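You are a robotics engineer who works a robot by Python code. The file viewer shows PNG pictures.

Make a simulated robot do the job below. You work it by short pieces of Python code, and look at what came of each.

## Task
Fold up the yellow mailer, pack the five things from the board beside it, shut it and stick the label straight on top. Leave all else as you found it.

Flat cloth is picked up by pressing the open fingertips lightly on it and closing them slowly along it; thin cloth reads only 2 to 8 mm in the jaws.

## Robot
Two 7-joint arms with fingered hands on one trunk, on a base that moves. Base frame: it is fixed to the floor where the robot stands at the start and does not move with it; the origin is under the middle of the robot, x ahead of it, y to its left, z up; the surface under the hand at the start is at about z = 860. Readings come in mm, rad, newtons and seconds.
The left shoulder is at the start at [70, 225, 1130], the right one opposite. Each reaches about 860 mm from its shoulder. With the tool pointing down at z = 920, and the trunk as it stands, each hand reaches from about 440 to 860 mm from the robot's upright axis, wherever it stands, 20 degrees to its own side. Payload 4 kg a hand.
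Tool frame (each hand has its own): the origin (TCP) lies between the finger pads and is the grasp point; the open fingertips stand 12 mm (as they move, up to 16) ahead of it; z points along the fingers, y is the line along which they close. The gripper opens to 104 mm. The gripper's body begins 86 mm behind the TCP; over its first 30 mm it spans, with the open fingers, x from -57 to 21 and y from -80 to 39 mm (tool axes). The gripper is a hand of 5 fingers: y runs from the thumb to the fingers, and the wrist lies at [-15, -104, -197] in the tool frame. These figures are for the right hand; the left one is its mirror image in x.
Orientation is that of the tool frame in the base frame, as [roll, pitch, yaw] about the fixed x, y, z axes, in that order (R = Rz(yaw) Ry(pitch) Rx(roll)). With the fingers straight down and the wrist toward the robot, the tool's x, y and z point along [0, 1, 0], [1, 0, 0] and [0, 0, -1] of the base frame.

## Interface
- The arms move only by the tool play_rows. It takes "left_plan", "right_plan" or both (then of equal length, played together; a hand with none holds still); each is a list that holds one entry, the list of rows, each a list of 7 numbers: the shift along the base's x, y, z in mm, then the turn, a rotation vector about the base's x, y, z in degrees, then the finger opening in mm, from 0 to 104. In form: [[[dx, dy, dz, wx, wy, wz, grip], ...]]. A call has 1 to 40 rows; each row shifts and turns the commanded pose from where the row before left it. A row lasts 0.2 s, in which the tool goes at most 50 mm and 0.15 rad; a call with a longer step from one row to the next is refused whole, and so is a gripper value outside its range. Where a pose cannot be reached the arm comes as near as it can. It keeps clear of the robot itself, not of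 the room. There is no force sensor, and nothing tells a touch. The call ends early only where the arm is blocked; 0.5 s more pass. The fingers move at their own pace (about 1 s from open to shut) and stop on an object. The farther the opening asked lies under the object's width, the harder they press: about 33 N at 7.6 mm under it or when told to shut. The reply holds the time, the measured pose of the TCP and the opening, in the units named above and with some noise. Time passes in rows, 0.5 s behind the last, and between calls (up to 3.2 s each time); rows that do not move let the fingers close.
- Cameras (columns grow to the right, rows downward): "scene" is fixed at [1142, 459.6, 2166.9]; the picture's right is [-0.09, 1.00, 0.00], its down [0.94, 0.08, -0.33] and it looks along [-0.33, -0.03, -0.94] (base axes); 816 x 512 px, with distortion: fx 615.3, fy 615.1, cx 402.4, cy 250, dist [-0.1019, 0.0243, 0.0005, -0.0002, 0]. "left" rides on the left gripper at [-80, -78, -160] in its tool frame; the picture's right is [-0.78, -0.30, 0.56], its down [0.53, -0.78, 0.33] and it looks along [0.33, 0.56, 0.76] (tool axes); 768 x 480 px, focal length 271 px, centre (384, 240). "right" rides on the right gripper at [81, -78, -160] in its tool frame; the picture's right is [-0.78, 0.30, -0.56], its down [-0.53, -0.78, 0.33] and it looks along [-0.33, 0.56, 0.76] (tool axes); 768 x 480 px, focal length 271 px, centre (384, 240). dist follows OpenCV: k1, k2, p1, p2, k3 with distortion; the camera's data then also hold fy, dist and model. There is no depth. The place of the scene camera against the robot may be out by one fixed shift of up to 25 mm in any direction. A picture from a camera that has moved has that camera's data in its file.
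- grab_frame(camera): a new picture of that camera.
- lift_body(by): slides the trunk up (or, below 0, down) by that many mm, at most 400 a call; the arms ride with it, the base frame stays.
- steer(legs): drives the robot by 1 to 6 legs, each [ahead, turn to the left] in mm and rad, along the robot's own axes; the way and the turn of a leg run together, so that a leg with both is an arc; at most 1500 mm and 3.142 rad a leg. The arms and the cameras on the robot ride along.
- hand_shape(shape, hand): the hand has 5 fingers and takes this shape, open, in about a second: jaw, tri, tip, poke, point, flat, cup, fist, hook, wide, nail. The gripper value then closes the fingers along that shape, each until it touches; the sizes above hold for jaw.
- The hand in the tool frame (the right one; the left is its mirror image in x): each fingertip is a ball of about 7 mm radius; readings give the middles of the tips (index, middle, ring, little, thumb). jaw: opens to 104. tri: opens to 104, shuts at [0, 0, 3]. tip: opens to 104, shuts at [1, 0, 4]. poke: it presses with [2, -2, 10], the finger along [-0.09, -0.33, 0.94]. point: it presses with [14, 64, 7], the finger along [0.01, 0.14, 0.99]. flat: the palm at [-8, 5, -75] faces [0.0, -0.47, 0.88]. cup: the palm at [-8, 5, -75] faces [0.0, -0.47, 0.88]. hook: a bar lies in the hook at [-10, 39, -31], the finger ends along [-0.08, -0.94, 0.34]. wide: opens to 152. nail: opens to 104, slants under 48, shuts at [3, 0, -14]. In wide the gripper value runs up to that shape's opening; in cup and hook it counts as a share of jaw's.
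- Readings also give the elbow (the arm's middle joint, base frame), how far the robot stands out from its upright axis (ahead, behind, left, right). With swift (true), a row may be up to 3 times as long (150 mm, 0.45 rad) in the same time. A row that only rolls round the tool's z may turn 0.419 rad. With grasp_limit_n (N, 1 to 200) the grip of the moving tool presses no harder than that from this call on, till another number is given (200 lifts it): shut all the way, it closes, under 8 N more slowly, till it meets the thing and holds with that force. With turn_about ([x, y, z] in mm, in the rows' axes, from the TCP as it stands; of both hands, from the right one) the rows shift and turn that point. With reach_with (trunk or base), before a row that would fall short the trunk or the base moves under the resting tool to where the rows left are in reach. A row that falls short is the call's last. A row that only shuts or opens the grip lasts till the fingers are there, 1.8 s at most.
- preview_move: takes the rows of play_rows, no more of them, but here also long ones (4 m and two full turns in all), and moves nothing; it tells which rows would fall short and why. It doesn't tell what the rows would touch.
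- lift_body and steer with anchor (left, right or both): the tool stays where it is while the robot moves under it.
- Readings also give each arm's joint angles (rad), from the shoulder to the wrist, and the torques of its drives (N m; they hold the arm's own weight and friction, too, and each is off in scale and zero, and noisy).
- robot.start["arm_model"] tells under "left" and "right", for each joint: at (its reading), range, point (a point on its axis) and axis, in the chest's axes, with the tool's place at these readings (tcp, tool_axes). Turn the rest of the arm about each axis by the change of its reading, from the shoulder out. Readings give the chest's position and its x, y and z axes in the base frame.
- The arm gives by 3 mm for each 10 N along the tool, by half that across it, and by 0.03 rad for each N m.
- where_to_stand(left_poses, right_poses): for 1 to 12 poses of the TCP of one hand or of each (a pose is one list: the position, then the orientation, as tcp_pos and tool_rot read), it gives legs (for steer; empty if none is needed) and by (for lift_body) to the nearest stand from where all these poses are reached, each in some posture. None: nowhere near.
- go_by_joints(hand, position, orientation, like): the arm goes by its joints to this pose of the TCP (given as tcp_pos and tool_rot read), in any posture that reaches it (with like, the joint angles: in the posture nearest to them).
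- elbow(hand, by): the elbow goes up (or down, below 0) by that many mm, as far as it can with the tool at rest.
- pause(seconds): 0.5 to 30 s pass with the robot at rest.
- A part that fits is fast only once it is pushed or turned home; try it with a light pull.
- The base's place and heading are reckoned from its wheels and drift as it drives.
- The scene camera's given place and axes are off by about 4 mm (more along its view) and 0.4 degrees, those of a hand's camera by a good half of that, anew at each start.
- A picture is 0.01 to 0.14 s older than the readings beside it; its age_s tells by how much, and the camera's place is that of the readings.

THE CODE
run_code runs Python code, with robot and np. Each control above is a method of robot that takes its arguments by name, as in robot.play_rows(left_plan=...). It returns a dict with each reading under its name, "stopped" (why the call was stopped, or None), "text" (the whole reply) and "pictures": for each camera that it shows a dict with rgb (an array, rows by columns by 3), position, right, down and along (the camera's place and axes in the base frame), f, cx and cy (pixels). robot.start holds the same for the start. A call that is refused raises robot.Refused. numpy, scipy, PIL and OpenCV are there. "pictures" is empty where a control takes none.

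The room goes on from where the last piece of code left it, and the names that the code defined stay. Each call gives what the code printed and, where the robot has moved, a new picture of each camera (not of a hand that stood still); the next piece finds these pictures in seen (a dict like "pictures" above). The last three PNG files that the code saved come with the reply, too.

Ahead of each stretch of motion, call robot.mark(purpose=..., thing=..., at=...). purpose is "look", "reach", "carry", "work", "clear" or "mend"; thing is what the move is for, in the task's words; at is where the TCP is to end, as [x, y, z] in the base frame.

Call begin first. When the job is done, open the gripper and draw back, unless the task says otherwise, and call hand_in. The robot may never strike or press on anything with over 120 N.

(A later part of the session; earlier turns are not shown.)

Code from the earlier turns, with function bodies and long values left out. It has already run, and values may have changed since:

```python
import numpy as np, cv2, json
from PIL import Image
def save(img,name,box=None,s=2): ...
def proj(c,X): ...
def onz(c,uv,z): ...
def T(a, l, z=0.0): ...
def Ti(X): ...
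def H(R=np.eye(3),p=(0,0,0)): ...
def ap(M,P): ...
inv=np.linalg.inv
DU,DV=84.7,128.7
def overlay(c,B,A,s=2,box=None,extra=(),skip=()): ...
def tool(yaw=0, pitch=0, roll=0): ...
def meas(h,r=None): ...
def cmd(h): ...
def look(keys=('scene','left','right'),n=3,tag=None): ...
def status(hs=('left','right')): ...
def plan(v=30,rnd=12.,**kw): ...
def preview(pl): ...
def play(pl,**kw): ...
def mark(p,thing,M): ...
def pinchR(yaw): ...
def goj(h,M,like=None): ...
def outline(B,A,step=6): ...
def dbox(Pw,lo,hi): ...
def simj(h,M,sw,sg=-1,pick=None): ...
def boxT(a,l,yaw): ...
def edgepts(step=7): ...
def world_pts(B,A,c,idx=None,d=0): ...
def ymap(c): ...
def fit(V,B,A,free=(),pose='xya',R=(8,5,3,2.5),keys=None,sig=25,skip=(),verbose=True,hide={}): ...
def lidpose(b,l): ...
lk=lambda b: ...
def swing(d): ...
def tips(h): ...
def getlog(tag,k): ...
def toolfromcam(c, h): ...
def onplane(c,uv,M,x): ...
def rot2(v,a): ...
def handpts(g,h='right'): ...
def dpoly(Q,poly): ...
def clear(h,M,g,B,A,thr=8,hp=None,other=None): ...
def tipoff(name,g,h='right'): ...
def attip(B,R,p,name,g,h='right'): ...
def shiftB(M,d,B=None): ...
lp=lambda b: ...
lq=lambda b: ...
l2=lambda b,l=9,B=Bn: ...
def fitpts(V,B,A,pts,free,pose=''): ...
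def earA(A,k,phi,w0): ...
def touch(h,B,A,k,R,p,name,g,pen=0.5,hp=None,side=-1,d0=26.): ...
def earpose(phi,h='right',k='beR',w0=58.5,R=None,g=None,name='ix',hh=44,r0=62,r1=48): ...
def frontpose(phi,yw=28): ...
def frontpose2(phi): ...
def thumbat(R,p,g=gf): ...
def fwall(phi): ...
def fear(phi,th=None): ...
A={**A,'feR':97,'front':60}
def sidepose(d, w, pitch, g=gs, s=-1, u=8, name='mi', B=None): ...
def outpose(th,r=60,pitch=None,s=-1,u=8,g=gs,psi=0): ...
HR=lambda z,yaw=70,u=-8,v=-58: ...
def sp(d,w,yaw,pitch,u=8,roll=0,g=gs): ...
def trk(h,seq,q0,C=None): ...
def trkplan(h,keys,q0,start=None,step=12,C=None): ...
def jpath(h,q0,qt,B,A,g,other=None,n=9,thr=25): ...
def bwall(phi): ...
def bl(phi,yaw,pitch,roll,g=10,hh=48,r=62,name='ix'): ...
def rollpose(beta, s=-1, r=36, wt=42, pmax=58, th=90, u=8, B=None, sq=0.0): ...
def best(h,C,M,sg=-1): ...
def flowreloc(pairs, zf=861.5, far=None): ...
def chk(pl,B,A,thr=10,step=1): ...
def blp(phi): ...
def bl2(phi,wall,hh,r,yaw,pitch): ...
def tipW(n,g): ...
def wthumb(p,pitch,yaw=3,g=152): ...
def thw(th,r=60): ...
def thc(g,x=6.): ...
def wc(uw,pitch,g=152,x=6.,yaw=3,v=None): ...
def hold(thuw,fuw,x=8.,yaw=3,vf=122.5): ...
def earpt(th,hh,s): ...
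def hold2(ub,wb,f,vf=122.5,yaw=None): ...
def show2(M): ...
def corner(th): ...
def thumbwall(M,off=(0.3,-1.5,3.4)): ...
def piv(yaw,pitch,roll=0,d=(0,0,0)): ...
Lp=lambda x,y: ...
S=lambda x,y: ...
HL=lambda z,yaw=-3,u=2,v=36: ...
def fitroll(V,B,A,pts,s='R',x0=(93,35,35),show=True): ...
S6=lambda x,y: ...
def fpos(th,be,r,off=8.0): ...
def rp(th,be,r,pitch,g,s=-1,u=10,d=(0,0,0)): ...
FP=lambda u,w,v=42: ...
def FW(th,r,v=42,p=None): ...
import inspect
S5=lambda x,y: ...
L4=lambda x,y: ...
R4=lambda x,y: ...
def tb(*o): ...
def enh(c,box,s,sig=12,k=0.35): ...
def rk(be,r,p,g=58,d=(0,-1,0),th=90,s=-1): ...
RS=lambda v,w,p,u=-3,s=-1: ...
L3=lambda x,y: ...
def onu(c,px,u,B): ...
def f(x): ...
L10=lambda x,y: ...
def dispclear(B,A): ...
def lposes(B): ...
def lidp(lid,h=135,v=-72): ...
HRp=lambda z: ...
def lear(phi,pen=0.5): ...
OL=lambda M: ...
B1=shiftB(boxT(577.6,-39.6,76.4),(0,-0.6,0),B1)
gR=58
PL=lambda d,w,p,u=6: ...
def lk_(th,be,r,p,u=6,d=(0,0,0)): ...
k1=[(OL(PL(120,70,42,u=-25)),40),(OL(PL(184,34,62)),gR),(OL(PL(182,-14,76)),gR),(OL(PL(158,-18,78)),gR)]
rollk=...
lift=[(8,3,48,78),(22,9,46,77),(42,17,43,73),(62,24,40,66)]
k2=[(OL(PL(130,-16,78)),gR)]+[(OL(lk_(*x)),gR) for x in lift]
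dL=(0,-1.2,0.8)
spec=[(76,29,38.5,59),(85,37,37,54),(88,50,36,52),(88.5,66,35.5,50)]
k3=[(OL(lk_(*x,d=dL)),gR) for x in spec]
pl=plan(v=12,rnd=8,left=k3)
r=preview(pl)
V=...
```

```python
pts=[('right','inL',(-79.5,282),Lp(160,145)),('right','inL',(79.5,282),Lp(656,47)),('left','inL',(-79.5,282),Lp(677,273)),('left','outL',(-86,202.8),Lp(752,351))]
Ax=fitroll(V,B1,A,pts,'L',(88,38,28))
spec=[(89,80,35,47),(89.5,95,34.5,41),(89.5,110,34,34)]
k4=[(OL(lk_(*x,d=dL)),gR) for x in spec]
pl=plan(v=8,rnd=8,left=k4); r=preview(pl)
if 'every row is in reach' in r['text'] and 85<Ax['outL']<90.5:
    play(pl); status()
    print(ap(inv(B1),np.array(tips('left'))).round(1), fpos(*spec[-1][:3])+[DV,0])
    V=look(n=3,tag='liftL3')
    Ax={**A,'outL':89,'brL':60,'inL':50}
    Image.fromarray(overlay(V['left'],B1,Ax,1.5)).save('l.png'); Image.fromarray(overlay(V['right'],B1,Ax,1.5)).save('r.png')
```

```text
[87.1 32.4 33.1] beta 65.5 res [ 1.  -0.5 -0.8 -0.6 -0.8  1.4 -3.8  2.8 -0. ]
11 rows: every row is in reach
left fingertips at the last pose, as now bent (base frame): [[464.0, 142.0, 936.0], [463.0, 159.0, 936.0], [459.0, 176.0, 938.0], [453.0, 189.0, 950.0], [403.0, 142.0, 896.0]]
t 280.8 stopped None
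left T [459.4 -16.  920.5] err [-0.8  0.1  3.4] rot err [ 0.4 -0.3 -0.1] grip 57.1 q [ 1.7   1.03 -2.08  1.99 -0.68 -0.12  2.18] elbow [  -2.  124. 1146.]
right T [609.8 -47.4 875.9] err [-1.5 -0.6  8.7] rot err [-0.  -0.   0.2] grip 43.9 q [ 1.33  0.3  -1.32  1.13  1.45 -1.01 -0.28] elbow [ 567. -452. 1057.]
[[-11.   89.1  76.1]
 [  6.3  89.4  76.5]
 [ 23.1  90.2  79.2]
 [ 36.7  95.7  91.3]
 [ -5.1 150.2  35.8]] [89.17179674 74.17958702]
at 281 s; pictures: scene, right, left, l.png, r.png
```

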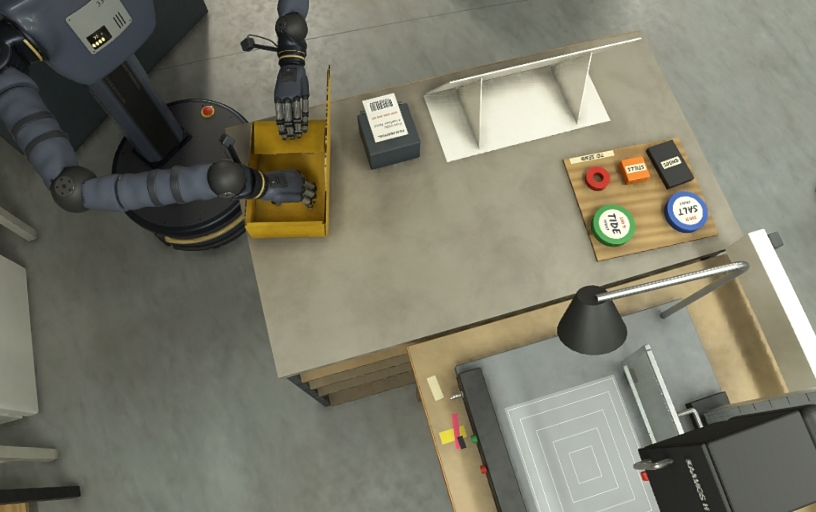

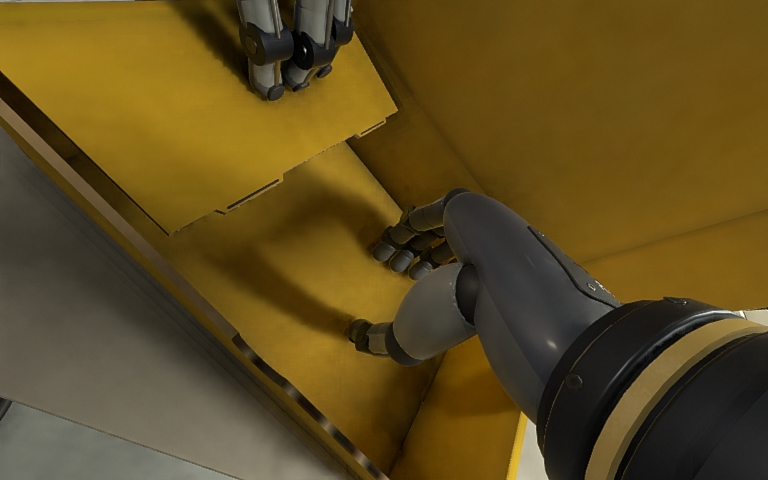

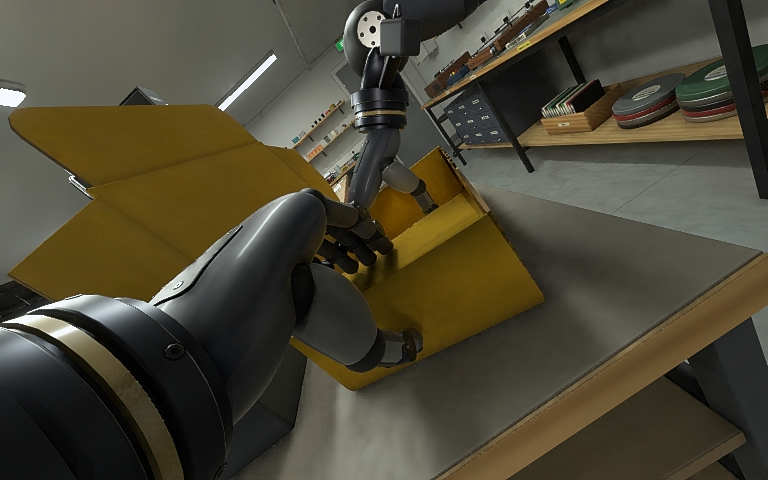

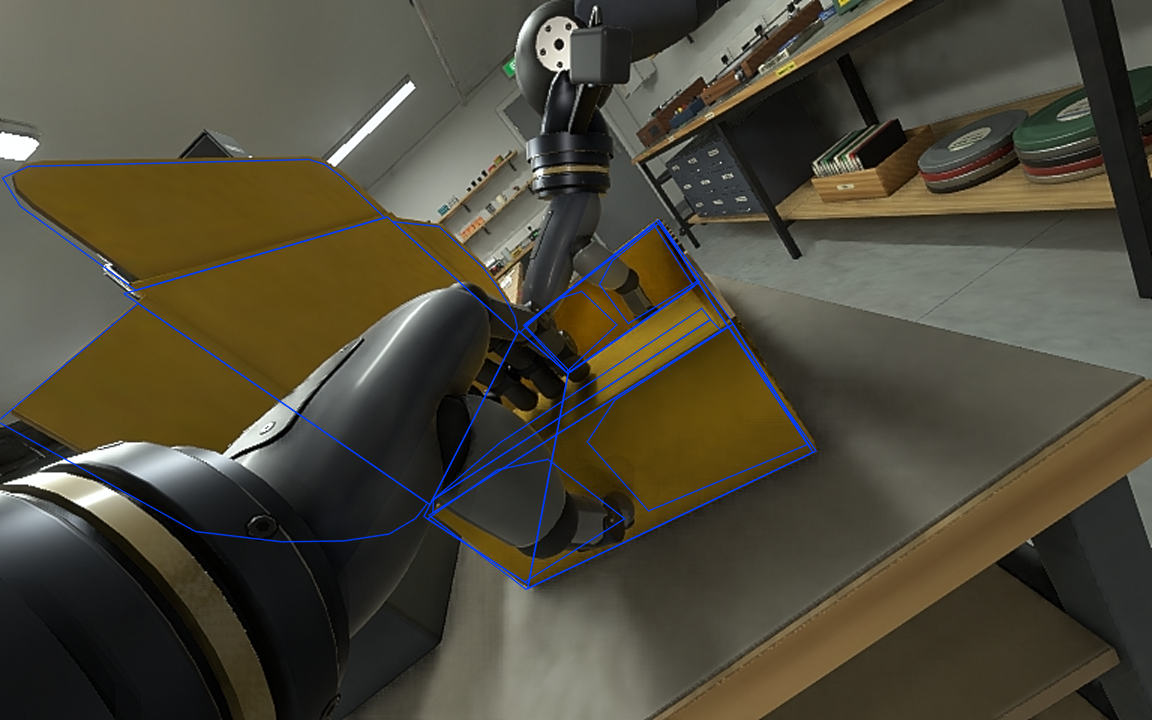

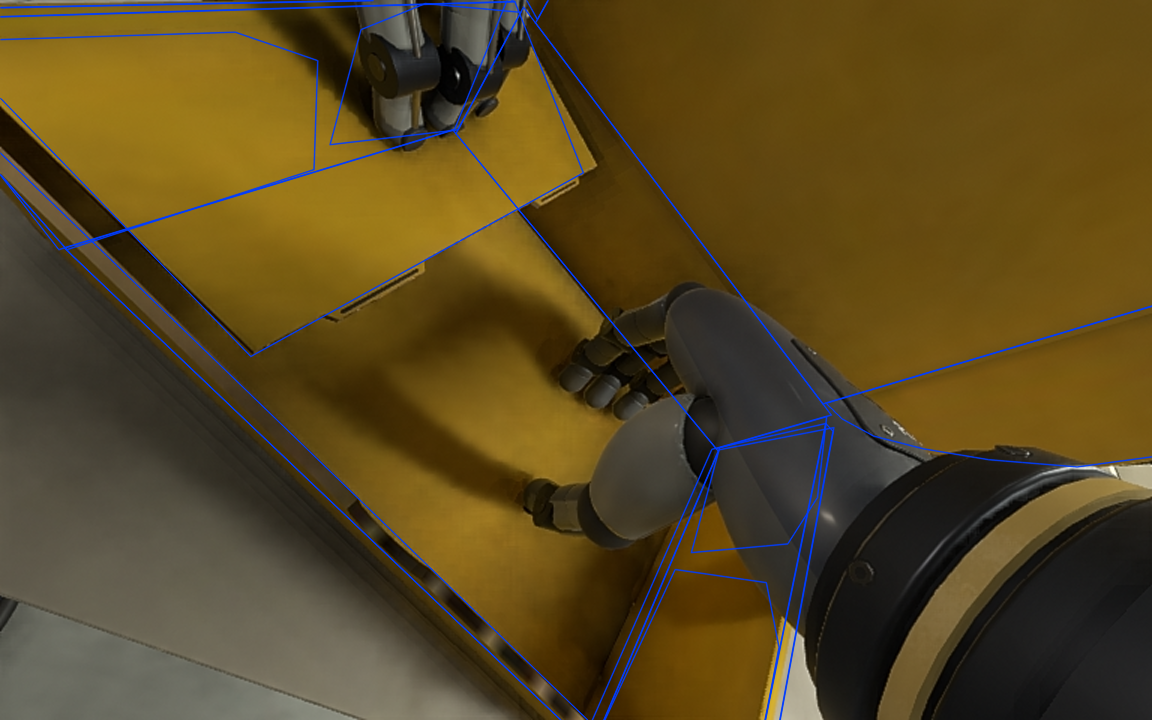

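```python
PT=lambda v,w,p,u=6,g=gR: attip(B1,tool(-90,p,0),(u,v,w),'mi',g,'left')
k5=[(OL(PT(*x)),gR) for x in ((89,63,27,5),(90,47,17,4),(90.5,32,9,3),(90.5,18,4,2))]
for M,g in k5: print(ap(inv(B1),M[:3,3]).round(1),clear('left',M,g,B1,{**A,'outL':90,'brL':85,'inL':72},14,other=('right',meas('right'),44)))
pl=plan(v=11,rnd=8,left=k5); r=preview(pl)
if 'every row is in reach' in r['text']:
    play(pl); status()
    print(ap(inv(B1),np.array(tips('left'))).round(1)); print(ap(inv(B1),meas('left')[:3,3]).round(1))
    V=look(n=3,tag='liftL4')
    Ax={**A,'outL':89,'brL':85,'inL':72}
    Image.fromarray(overlay(V['left'],B1,Ax,1.5)).save('l.png'); Image.fromarray(overlay(V['right'],B1,Ax,1.5)).save('r.png')
```

```text
[ -6. 123.  48.] 
[ -7.  125.7  38.1] brL:ixP13 inL:miT9
[ -8.  126.7  28.1] brL:ixP13 inL:miT3 table:thT13
[ -9.  126.7  17.3] base:miT7 brL:liP14 inL:miT-2 table:thT6
13 rows: every row is in reach
left fingertips at the last pose, as now bent (base frame): [[462.0, 138.0, 879.0], [460.0, 155.0, 879.0], [458.0, 172.0, 882.0], [459.0, 186.0, 895.0], [389.0, 136.0, 875.0]]
t 286.0 stopped None
left T [453.9 -18.1 881. ] err [0.7 0.9 2.5] rot err [ 0.1 -0.2 -0. ] grip 57.7 q [ 1.34  0.87 -1.47  1.87  1.29 -0.83  0.18] elbow [  43.  117. 1084.]
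right T [610.1 -45.5 874.6] err [-1.8  1.3  7.4] rot err [-0.1 -0.1  0.3] grip 43.8 q [ 1.33  0.29 -1.32  1.12  1.46 -1.   -0.28] elbow [ 568. -450. 1059.]
[[-14.2  89.9  18.3]
 [  3.1  90.   18.7]
 [ 19.9  89.4  21.4]
 [ 33.5  88.2  34.6]
 [ -8.7 163.   14.2]]
[ -8.2 125.9  19.8]
at 286 s; pictures: scene, left, l.png, r.png
```

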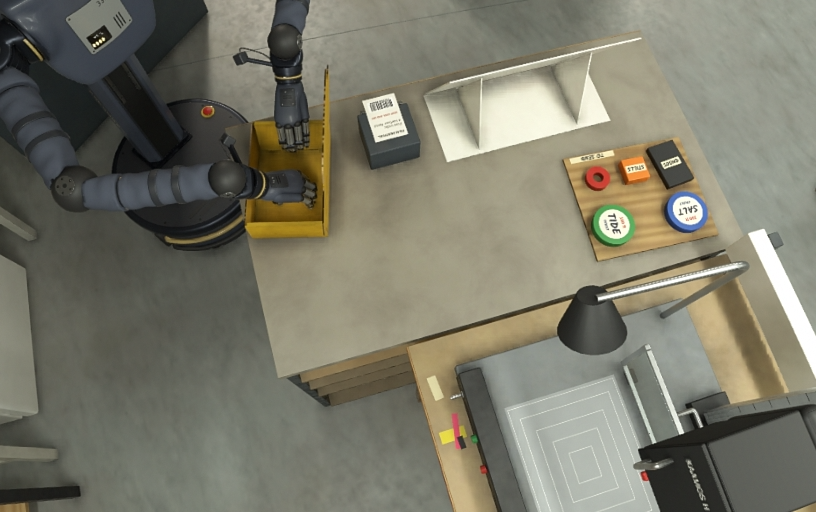

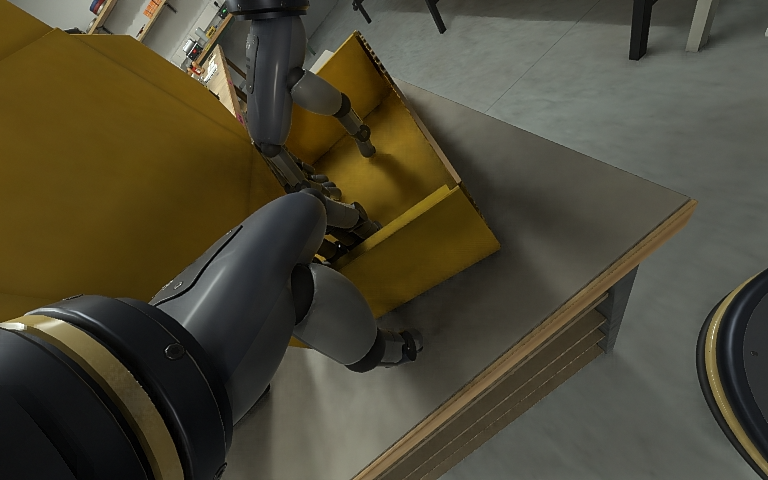

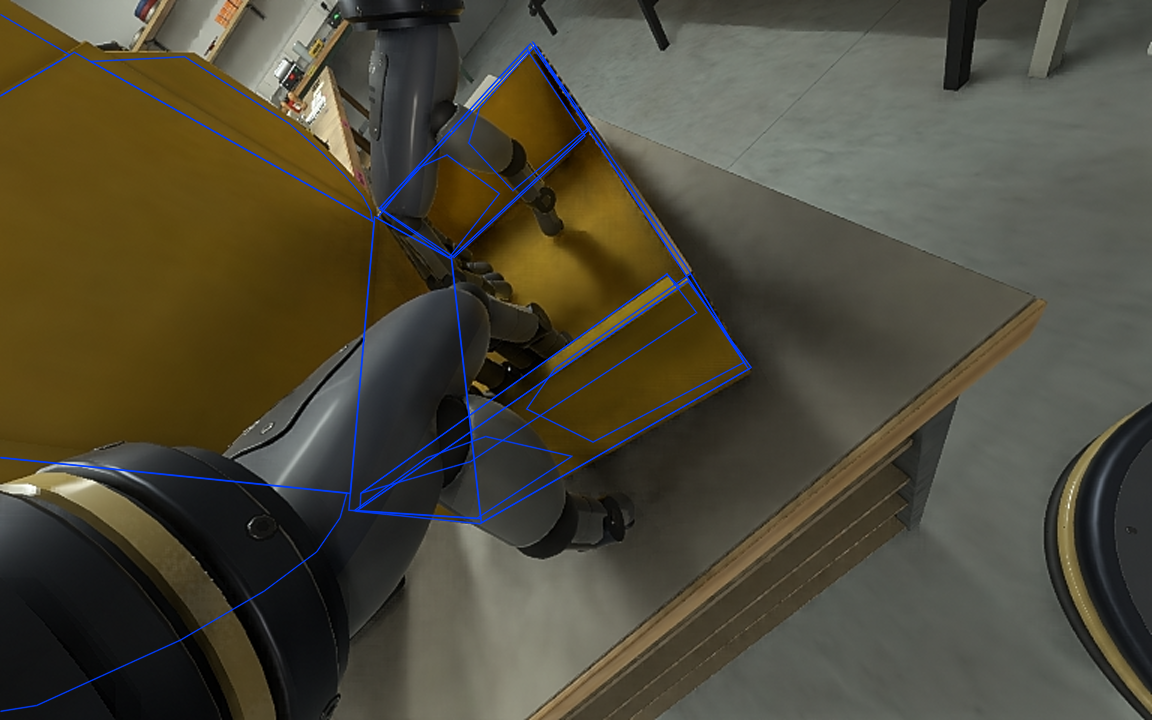

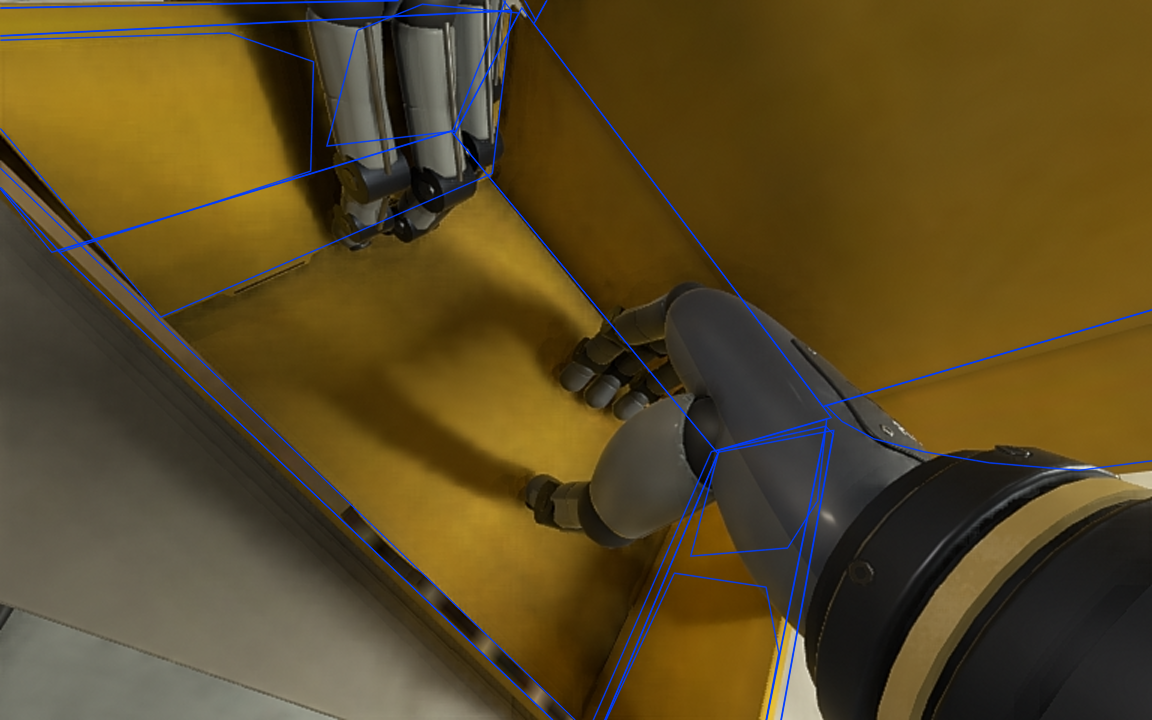

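```python
M=cmd('left')
sq=lambda dv,dw=0: shiftB(M,(0,dv,dw),B1)
seq=[(sq(0),30),(sq(2),22),(sq(5),14),(sq(8),6),(sq(9.5),0),(sq(9.5),0),(sq(9.5),0),(sq(9.5),0)]
mark('work','yellow mailer: press the left inner wall out against the ears',seq[-1][0])
play({'left':seq}); status()
print(ap(inv(B1),np.array(tips('left'))).round(1)); print(ap(inv(meas('left')),np.array(tips('left'))).round(1)); print(ap(inv(B1),meas('left')[:3,3]).round(1))
V=look(n=6,tag='sqL')
save(np.clip(V['right']['rgb']*1.3,0,255).astype(np.uint8),'r.png',box=(0,0,380,240),s=3.5)
Image.fromarray(overlay(V['left'],B1,{**A,'outL':90,'brL':90,'inL':90},1.5)).save('l.png')
```

```text
t 288.9 stopped None
left T [444.4 -18.  879.9] err [ 1.3 -1.2  1.4] rot err [-0.2 -0.2 -0.5] grip 14.2 q [ 1.33  0.9  -1.46  1.9   1.3  -0.83  0.16] elbow [  37.  121. 1084.]
right T [609.9 -45.2 874.6] err [-2.1  1.5  7.4] rot err [0.  0.1 0.2] grip 42.6 q [ 1.33  0.29 -1.32  1.12  1.46 -1.   -0.28] elbow [ 568. -450. 1059.]
[[-11.7 120.3  16.9]
 [  0.7 119.   16.6]
 [ 17.7 117.4  21.1]
 [ 34.2 118.8  32.2]
 [ -9.7 137.2  19.3]]
[[ -1.2  14.6   2.9]
 [ 11.2  15.8   3.2]
 [ 28.2  17.6  -1.2]
 [ 44.6  16.8 -12.5]
 [  0.6  -2.1  -0.8]]
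[-10.3 135.1  18.7]
at 289 s; pictures: scene, left, r.png, l.png
```

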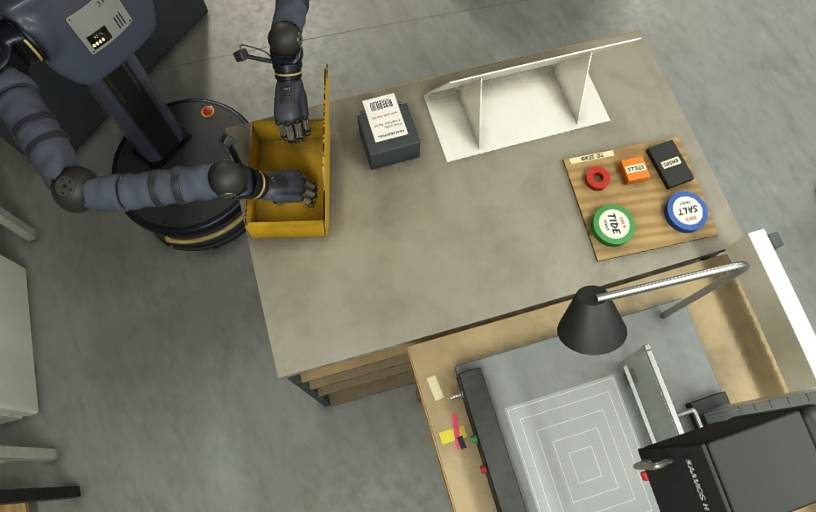

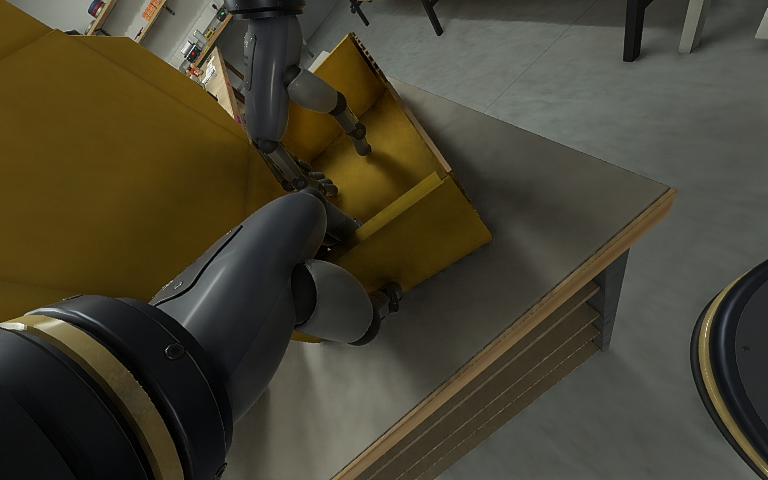

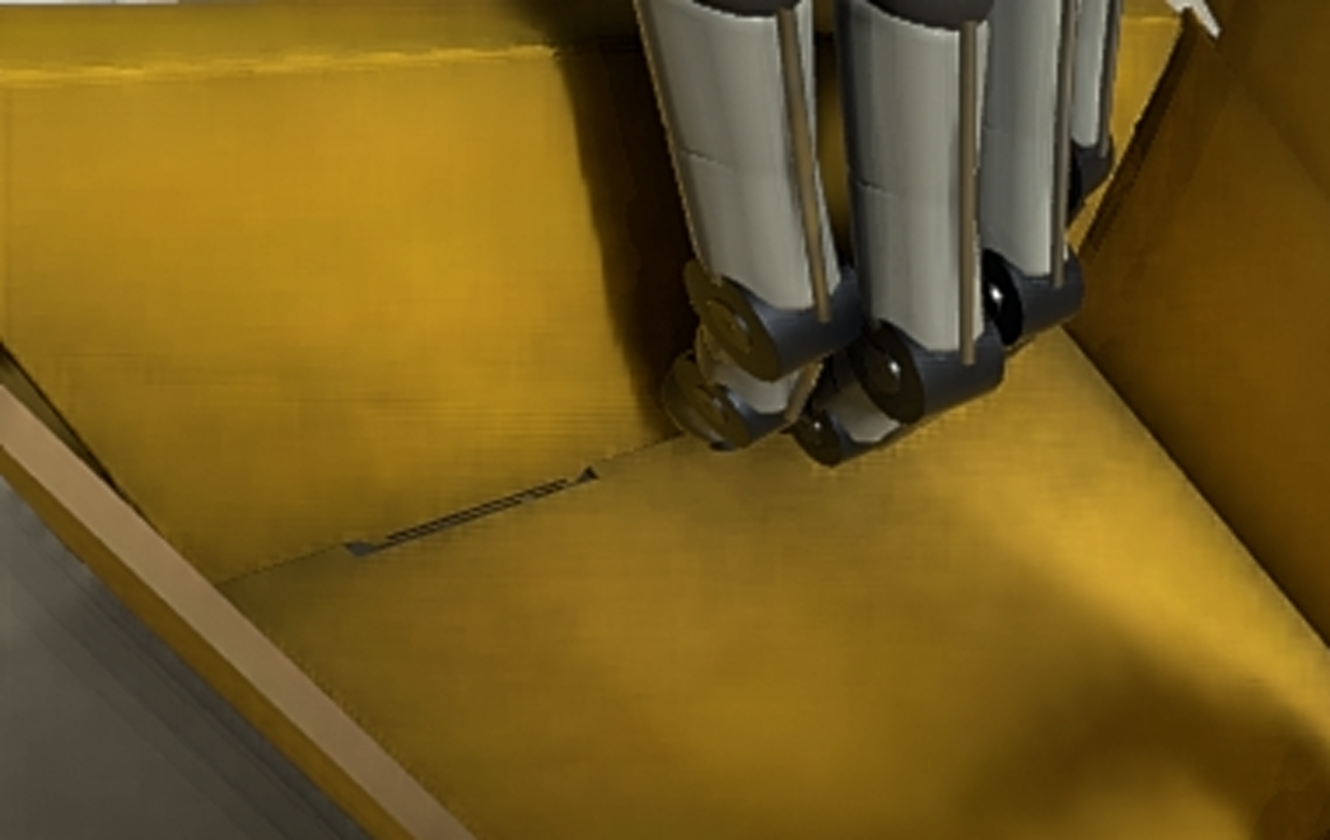

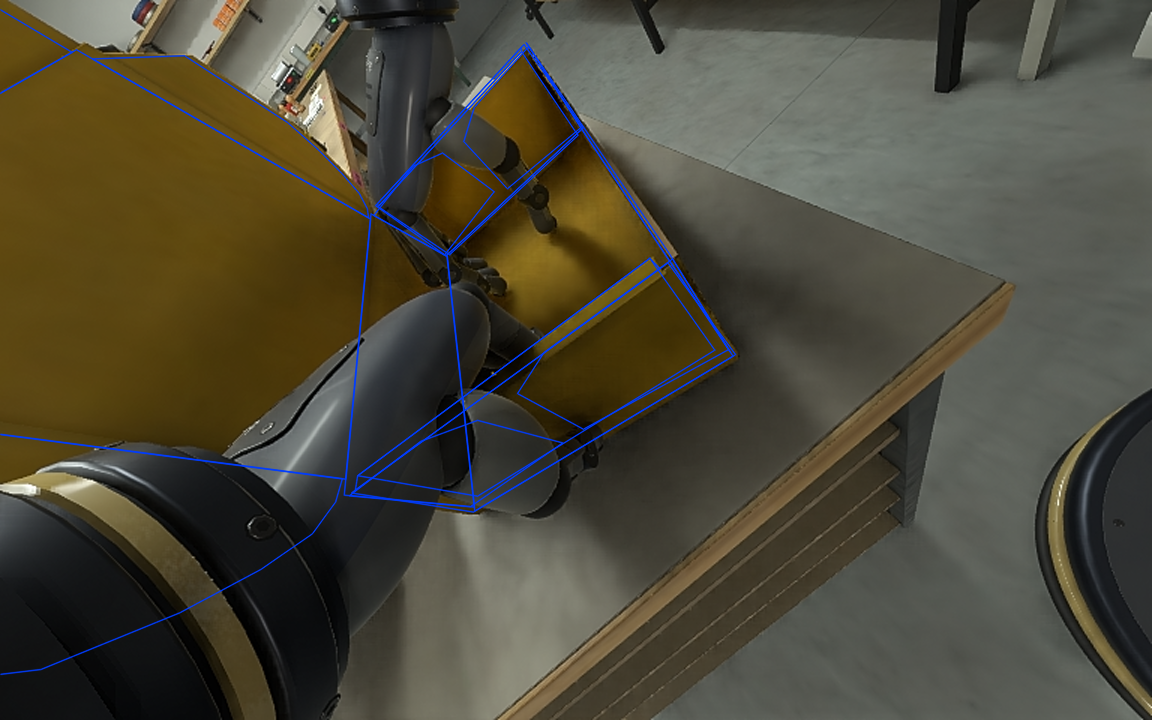

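```python
M=cmd('left')
M2=shiftB(M,(0,0,-6),B1)
mark('work','yellow mailer: press the left wall down so the tabs seat',M2)
play({'left':[(shiftB(M,(0,0,-3),B1),0),(M2,0),(M2,0)]}); status(('left',))
M3=shiftB(M,(0,-9,1),B1)
play({'left':[(shiftB(M,(0,-4,-2),B1),26),(M3,44),(M3,44)]}); status()
V=look(n=8,tag='sqL2')
save(np.clip(V['right']['rgb']*1.3,0,255).astype(np.uint8),'r.png',box=(0,0,380,240),s=3.5)
save(V['scene']['rgb'],'s.png',box=(540,120,740,280),s=6)
```

```text
t 289.8 stopped None
left T [444.6 -17.7 879.4] err [ 1.3 -0.9  6.9] rot err [ 0.2 -0.7 -0.5] grip 13.8 q [ 1.32  0.9  -1.46  1.9   1.29 -0.82  0.17] elbow [  35.  120. 1081.]
t 290.9 stopped None
left T [451.2 -17.6 883.1] err [-1.5  0.5  3.6] rot err [ 0.  -0.1 -0.2] grip 42.8 q [ 1.34  0.87 -1.46  1.87  1.29 -0.84  0.18] elbow [  48.  118. 1080.]
right T [608.6 -45.2 875.9] err [-3.3  1.1  8.7] rot err [0.1 0.  0.3] grip 44.4 q [ 1.33  0.29 -1.32  1.12  1.46 -1.   -0.28] elbow [ 566. -453. 1058.]
at 291 s; pictures: scene, left, r.png, s.png
```

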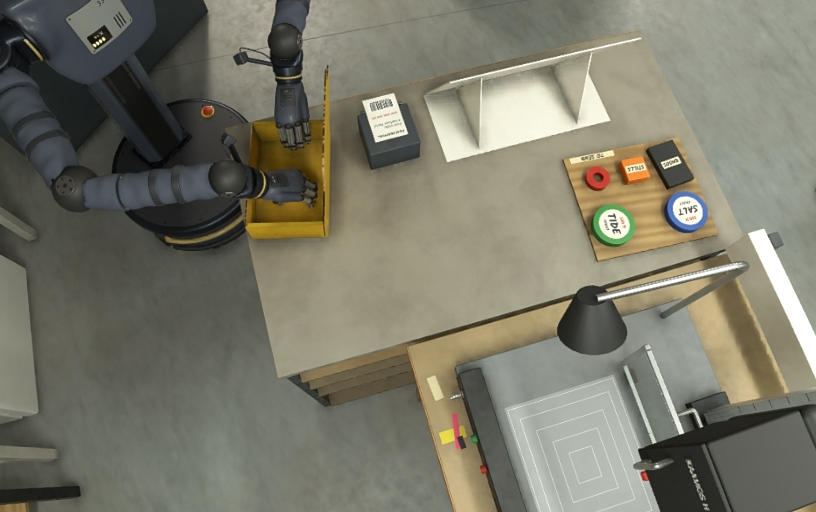

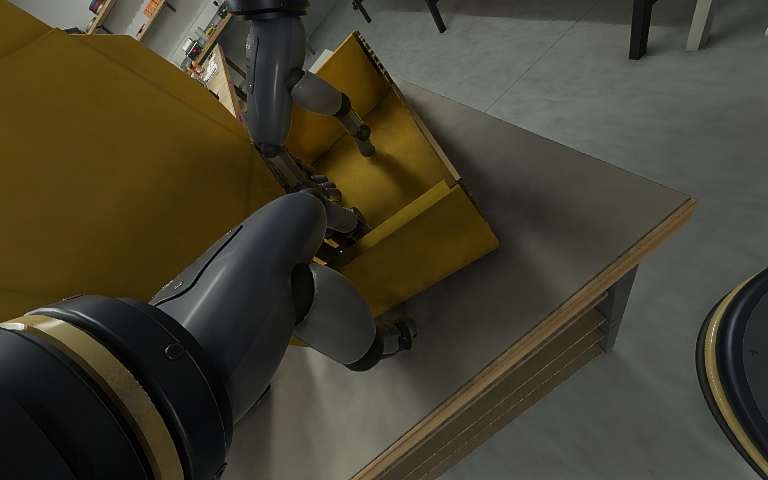

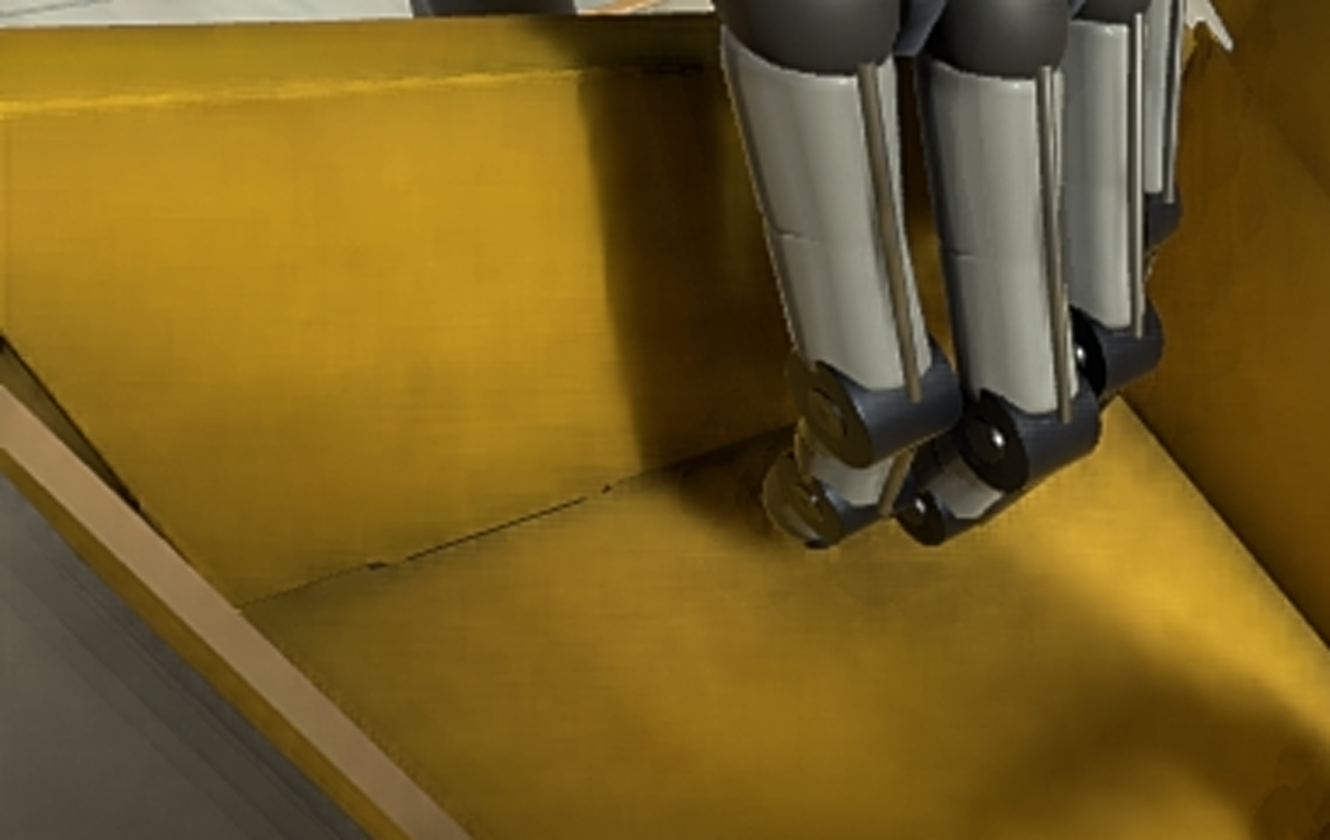

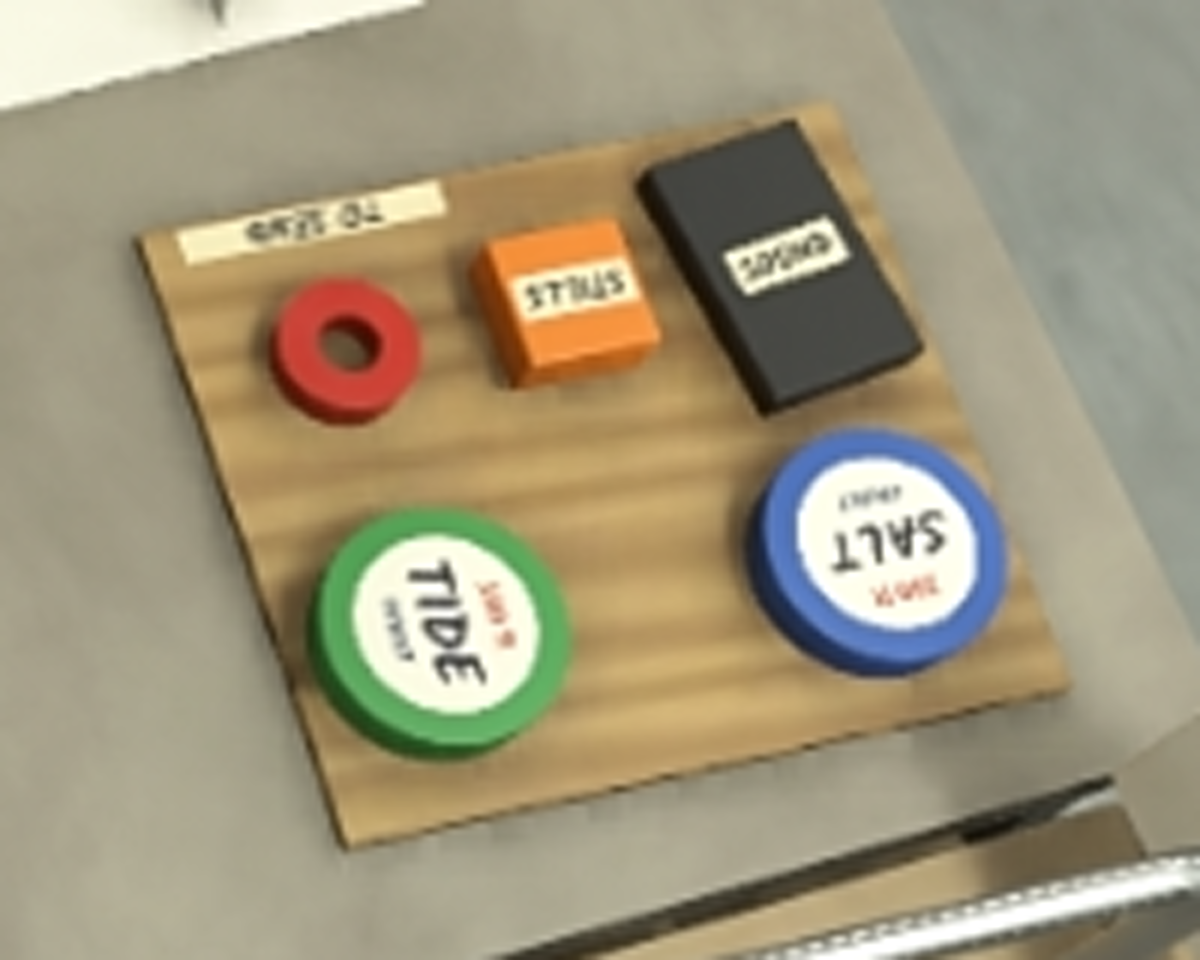

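```python
A.update(outL=90,brL=90,inL=90,feL=90,beL=90,back=87,front=88)
V=look(n=16,keys=('scene',),tag='items')
c=V['scene']; print(Ti(c['position']).round())
SI=lambda x,y:(540+(x+0.5)/6-0.5,120+(y+0.5)/6-0.5)
tz=lambda p,z: Ti(onz(c,SI(*p),z))[:2].round(1)
print('board',[tz(p,865) for p in ((137,233),(828,100),(1070,688),(343,846))])
def hgt(ptop,pbot,zb=865):
    Xb=onz(c,SI(*pbot),zb); hs=np.arange(0,70,0.25); e=[np.linalg.norm(proj(c,Xb+[0,0,h])-SI(*ptop)) for h in hs]; i=np.argmin(e); return hs[i],round(e[i],2)
print('orange h',hgt((531,367),(513,388)),hgt((485,238),(470,262)),'black h',hgt((779,398),(762,415)),hgt((650,172),(636,190)))
for nm,ps,z in (('orange',((485,238),(611,219),(661,340),(531,367)),895),('black',((650,172),(795,120),(922,345),(779,398)),888)):
    Q=np.array([tz(p,z) for p in ps]); print(nm,Q.tolist(),Q.mean(0),[round(np.linalg.norm(Q[i]-Q[i-1]),1) for i in range(4)],[round(np.degrees(np.arctan2(*(Q[i]-Q[i-1])[::-1])),1) for i in range(4)])
for nm,p,r,z in (('ring',(348,345),73,885),('green',(448,624),126,890),('blue',(885,543),124,890)):
    print(nm,tz(p,z),np.linalg.norm(tz((p[0]+r,p[1]),z)-tz((p[0]-r,p[1]),z)).round(1))
save(c['rgb'],'s.png',box=(575,135,725,260),s=9)
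Vt=getlog('turn1','left'); save(Vt['rgb'],'l.png',box=(120,150,240,250),s=8)
Vt=getlog('roll7b','right'); save(Vt['rgb'],'r.png',box=(420,60,540,170),s=8)
```

```text
[1239.   46. 2159.]
board [array([673.3, 595.6]), array([686.3, 896.6]), array([949.2, 884.5]), array([935. , 582.5])]
orange h (np.float64(19.5), np.float64(0.21)) (np.float64(19.75), np.float64(0.26)) black h (np.float64(16.25), np.float64(0.13)) (np.float64(15.0), np.float64(0.05))
orange [[722.5, 716.0], [727.1, 768.5], [781.1, 767.0], [779.0, 712.3]] [752.425 740.95 ] [np.float64(56.6), np.float64(52.7), np.float64(54.0), np.float64(54.7)] [np.float64(176.3), np.float64(85.0), np.float64(-1.6), np.float64(-92.2)]
black [[708.7, 796.3], [701.3, 864.2], [806.6, 873.1], [813.4, 807.1]] [757.5   835.175] [np.float64(105.3), np.float64(68.3), np.float64(105.7), np.float64(66.3)] [np.float64(-174.1), np.float64(96.2), np.float64(4.8), np.float64(-84.1)]
ring [748.5 650.6] 57.8
green [868.9 642.9] 97.1
blue [881.2 821.9] 99.3
at 291 s; pictures: s.png, l.png, r.png
```

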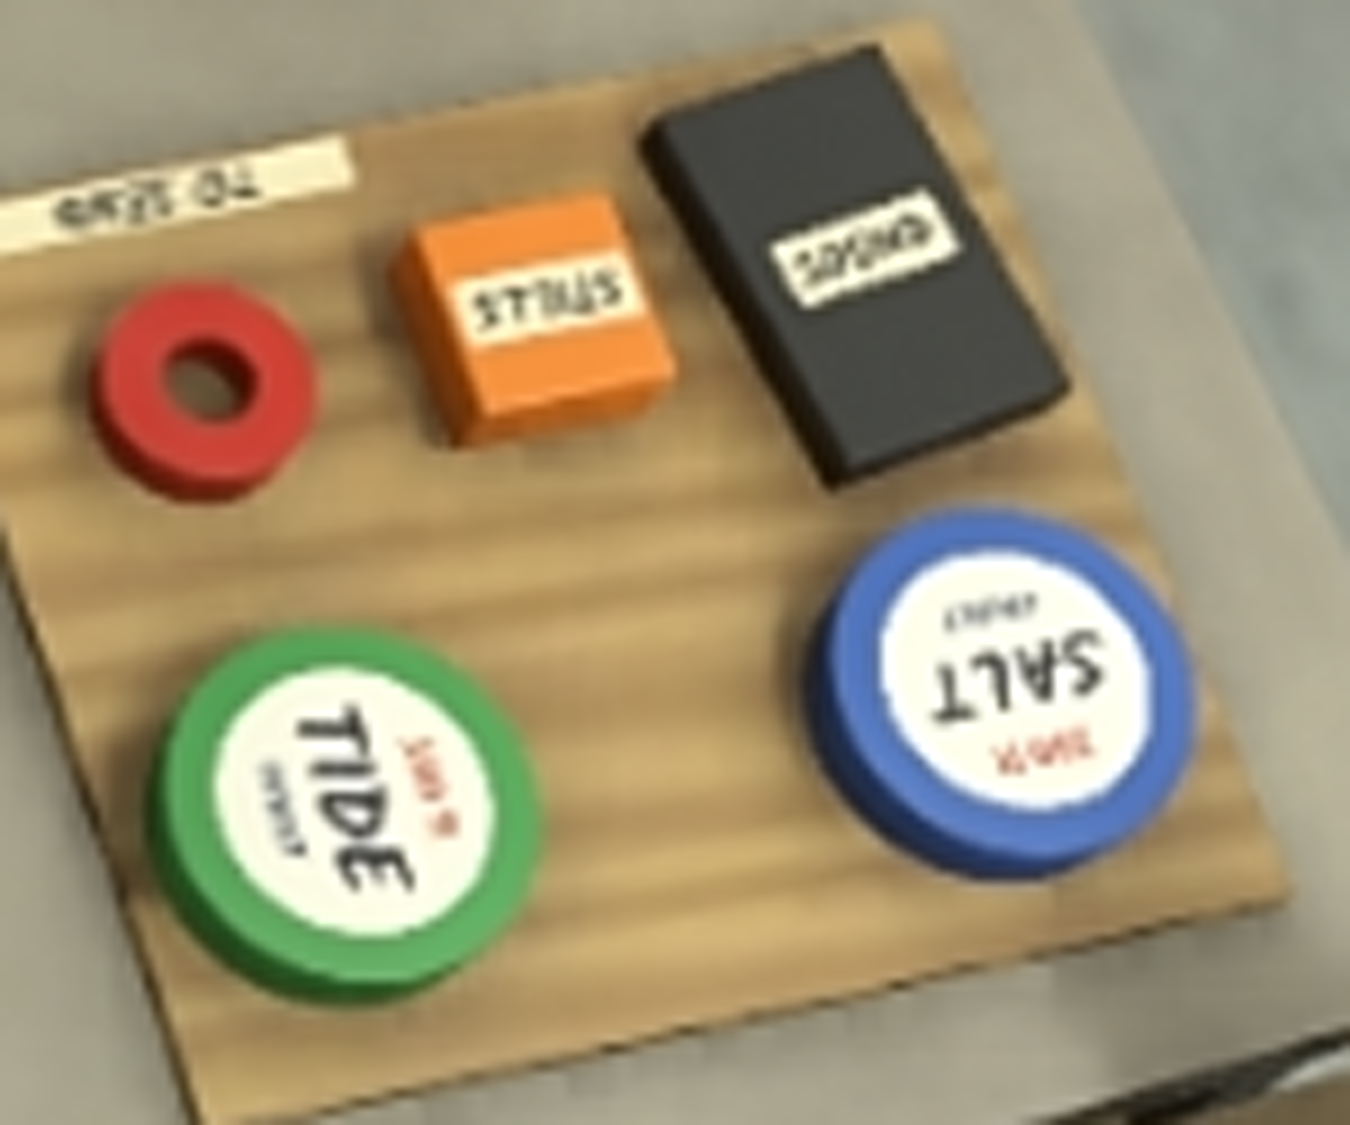

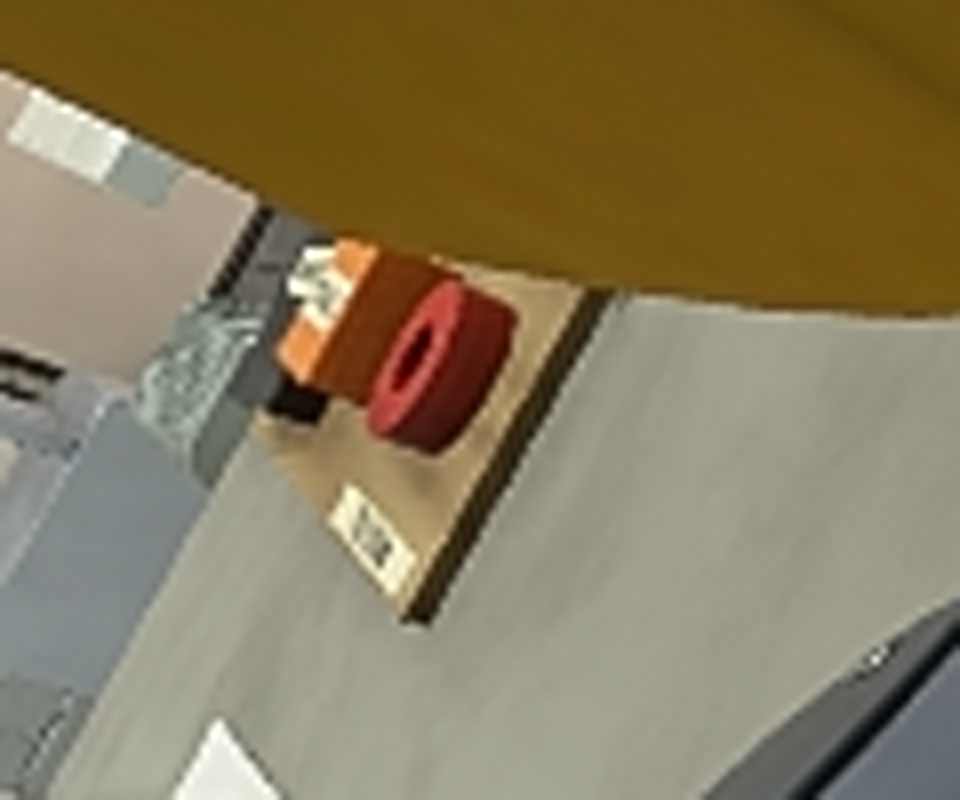

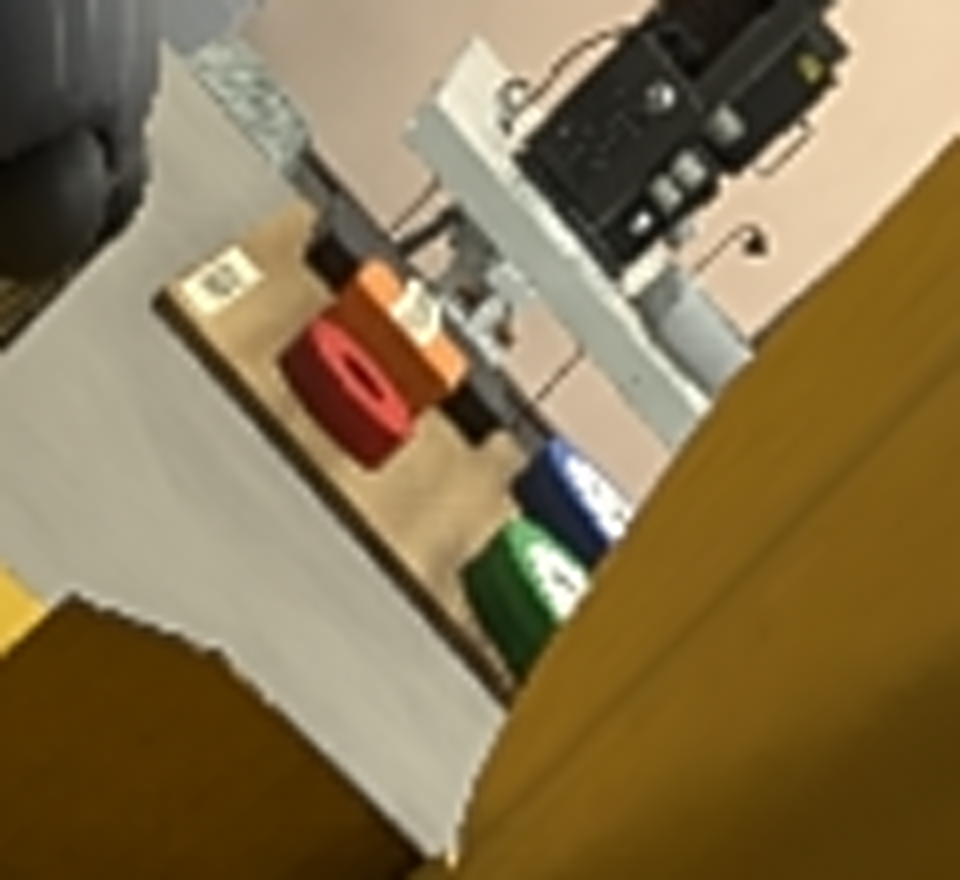

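```python
Vl=getlog('turn1','left'); Vr=getlog('roll7b','right')
pl8=lambda x,y:(120+(x+0.5)/8-0.5,150+(y+0.5)/8-0.5); pr8=lambda x,y:(420+(x+0.5)/8-0.5,60+(y+0.5)/8-0.5)
def vh(c,p1,p2,al):  # heights of two pixels on the vertical through table point al
    out=[]
    for p in (p1,p2):
        zs=np.arange(840,940,0.25); e=[np.linalg.norm(proj(c,T(al[0],al[1],z))-p) for z in zs]; out.append((zs[np.argmin(e)],round(min(e),1)))
    return out
print('board corner',vh(Vl,pl8(400,620),pl8(427,627),(673,596)),vh(Vr,pr8(167,290),pr8(153,303),(673,596)))
print('ring near side',vh(Vl,pl8(370,430),pl8(432,453),(720,651)),vh(Vr,pr8(318,318),pr8(279,358),(720,651)))
print('orange',vh(Vl,pl8(303,382),pl8(366,405),(722,716)),vh(Vr,pr8(358,272),pr8(325,310),(722,716)))
print('black',vh(Vr,pr8(328,228),pr8(303,257),(709,796)),vh(Vr,pr8(500,422),pr8(477,446),(813,807)))
print('green',vh(Vr,pr8(512,520),pr8(462,572),(821,643)),'blue',vh(Vr,pr8(555,442),pr8(510,490),(833,822)))
```

```text
board corner [(np.float64(865.5), np.float64(0.1)), (np.float64(858.5), np.float64(0.3))] [(np.float64(866.5), np.float64(0.4)), (np.float64(860.5), np.float64(0.2))]
ring near side [(np.float64(883.25), np.float64(0.1)), (np.float64(866.0), np.float64(0.1))] [(np.float64(885.25), np.float64(0.4)), (np.float64(867.25), np.float64(0.4))]
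orange [(np.float64(891.75), np.float64(0.3)), (np.float64(873.75), np.float64(0.4))] [(np.float64(893.75), np.float64(0.7)), (np.float64(877.0), np.float64(0.3))]
black [(np.float64(883.75), np.float64(2.3)), (np.float64(870.0), np.float64(2.0))] [(np.float64(882.0), np.float64(1.3)), (np.float64(869.75), np.float64(1.1))]
green [(np.float64(890.25), np.float64(0.9)), (np.float64(866.75), np.float64(0.2))] blue [(np.float64(890.0), np.float64(0.1)), (np.float64(865.5), np.float64(0.5))]
at 291 s; pictures: none, as the robot has not moved
```

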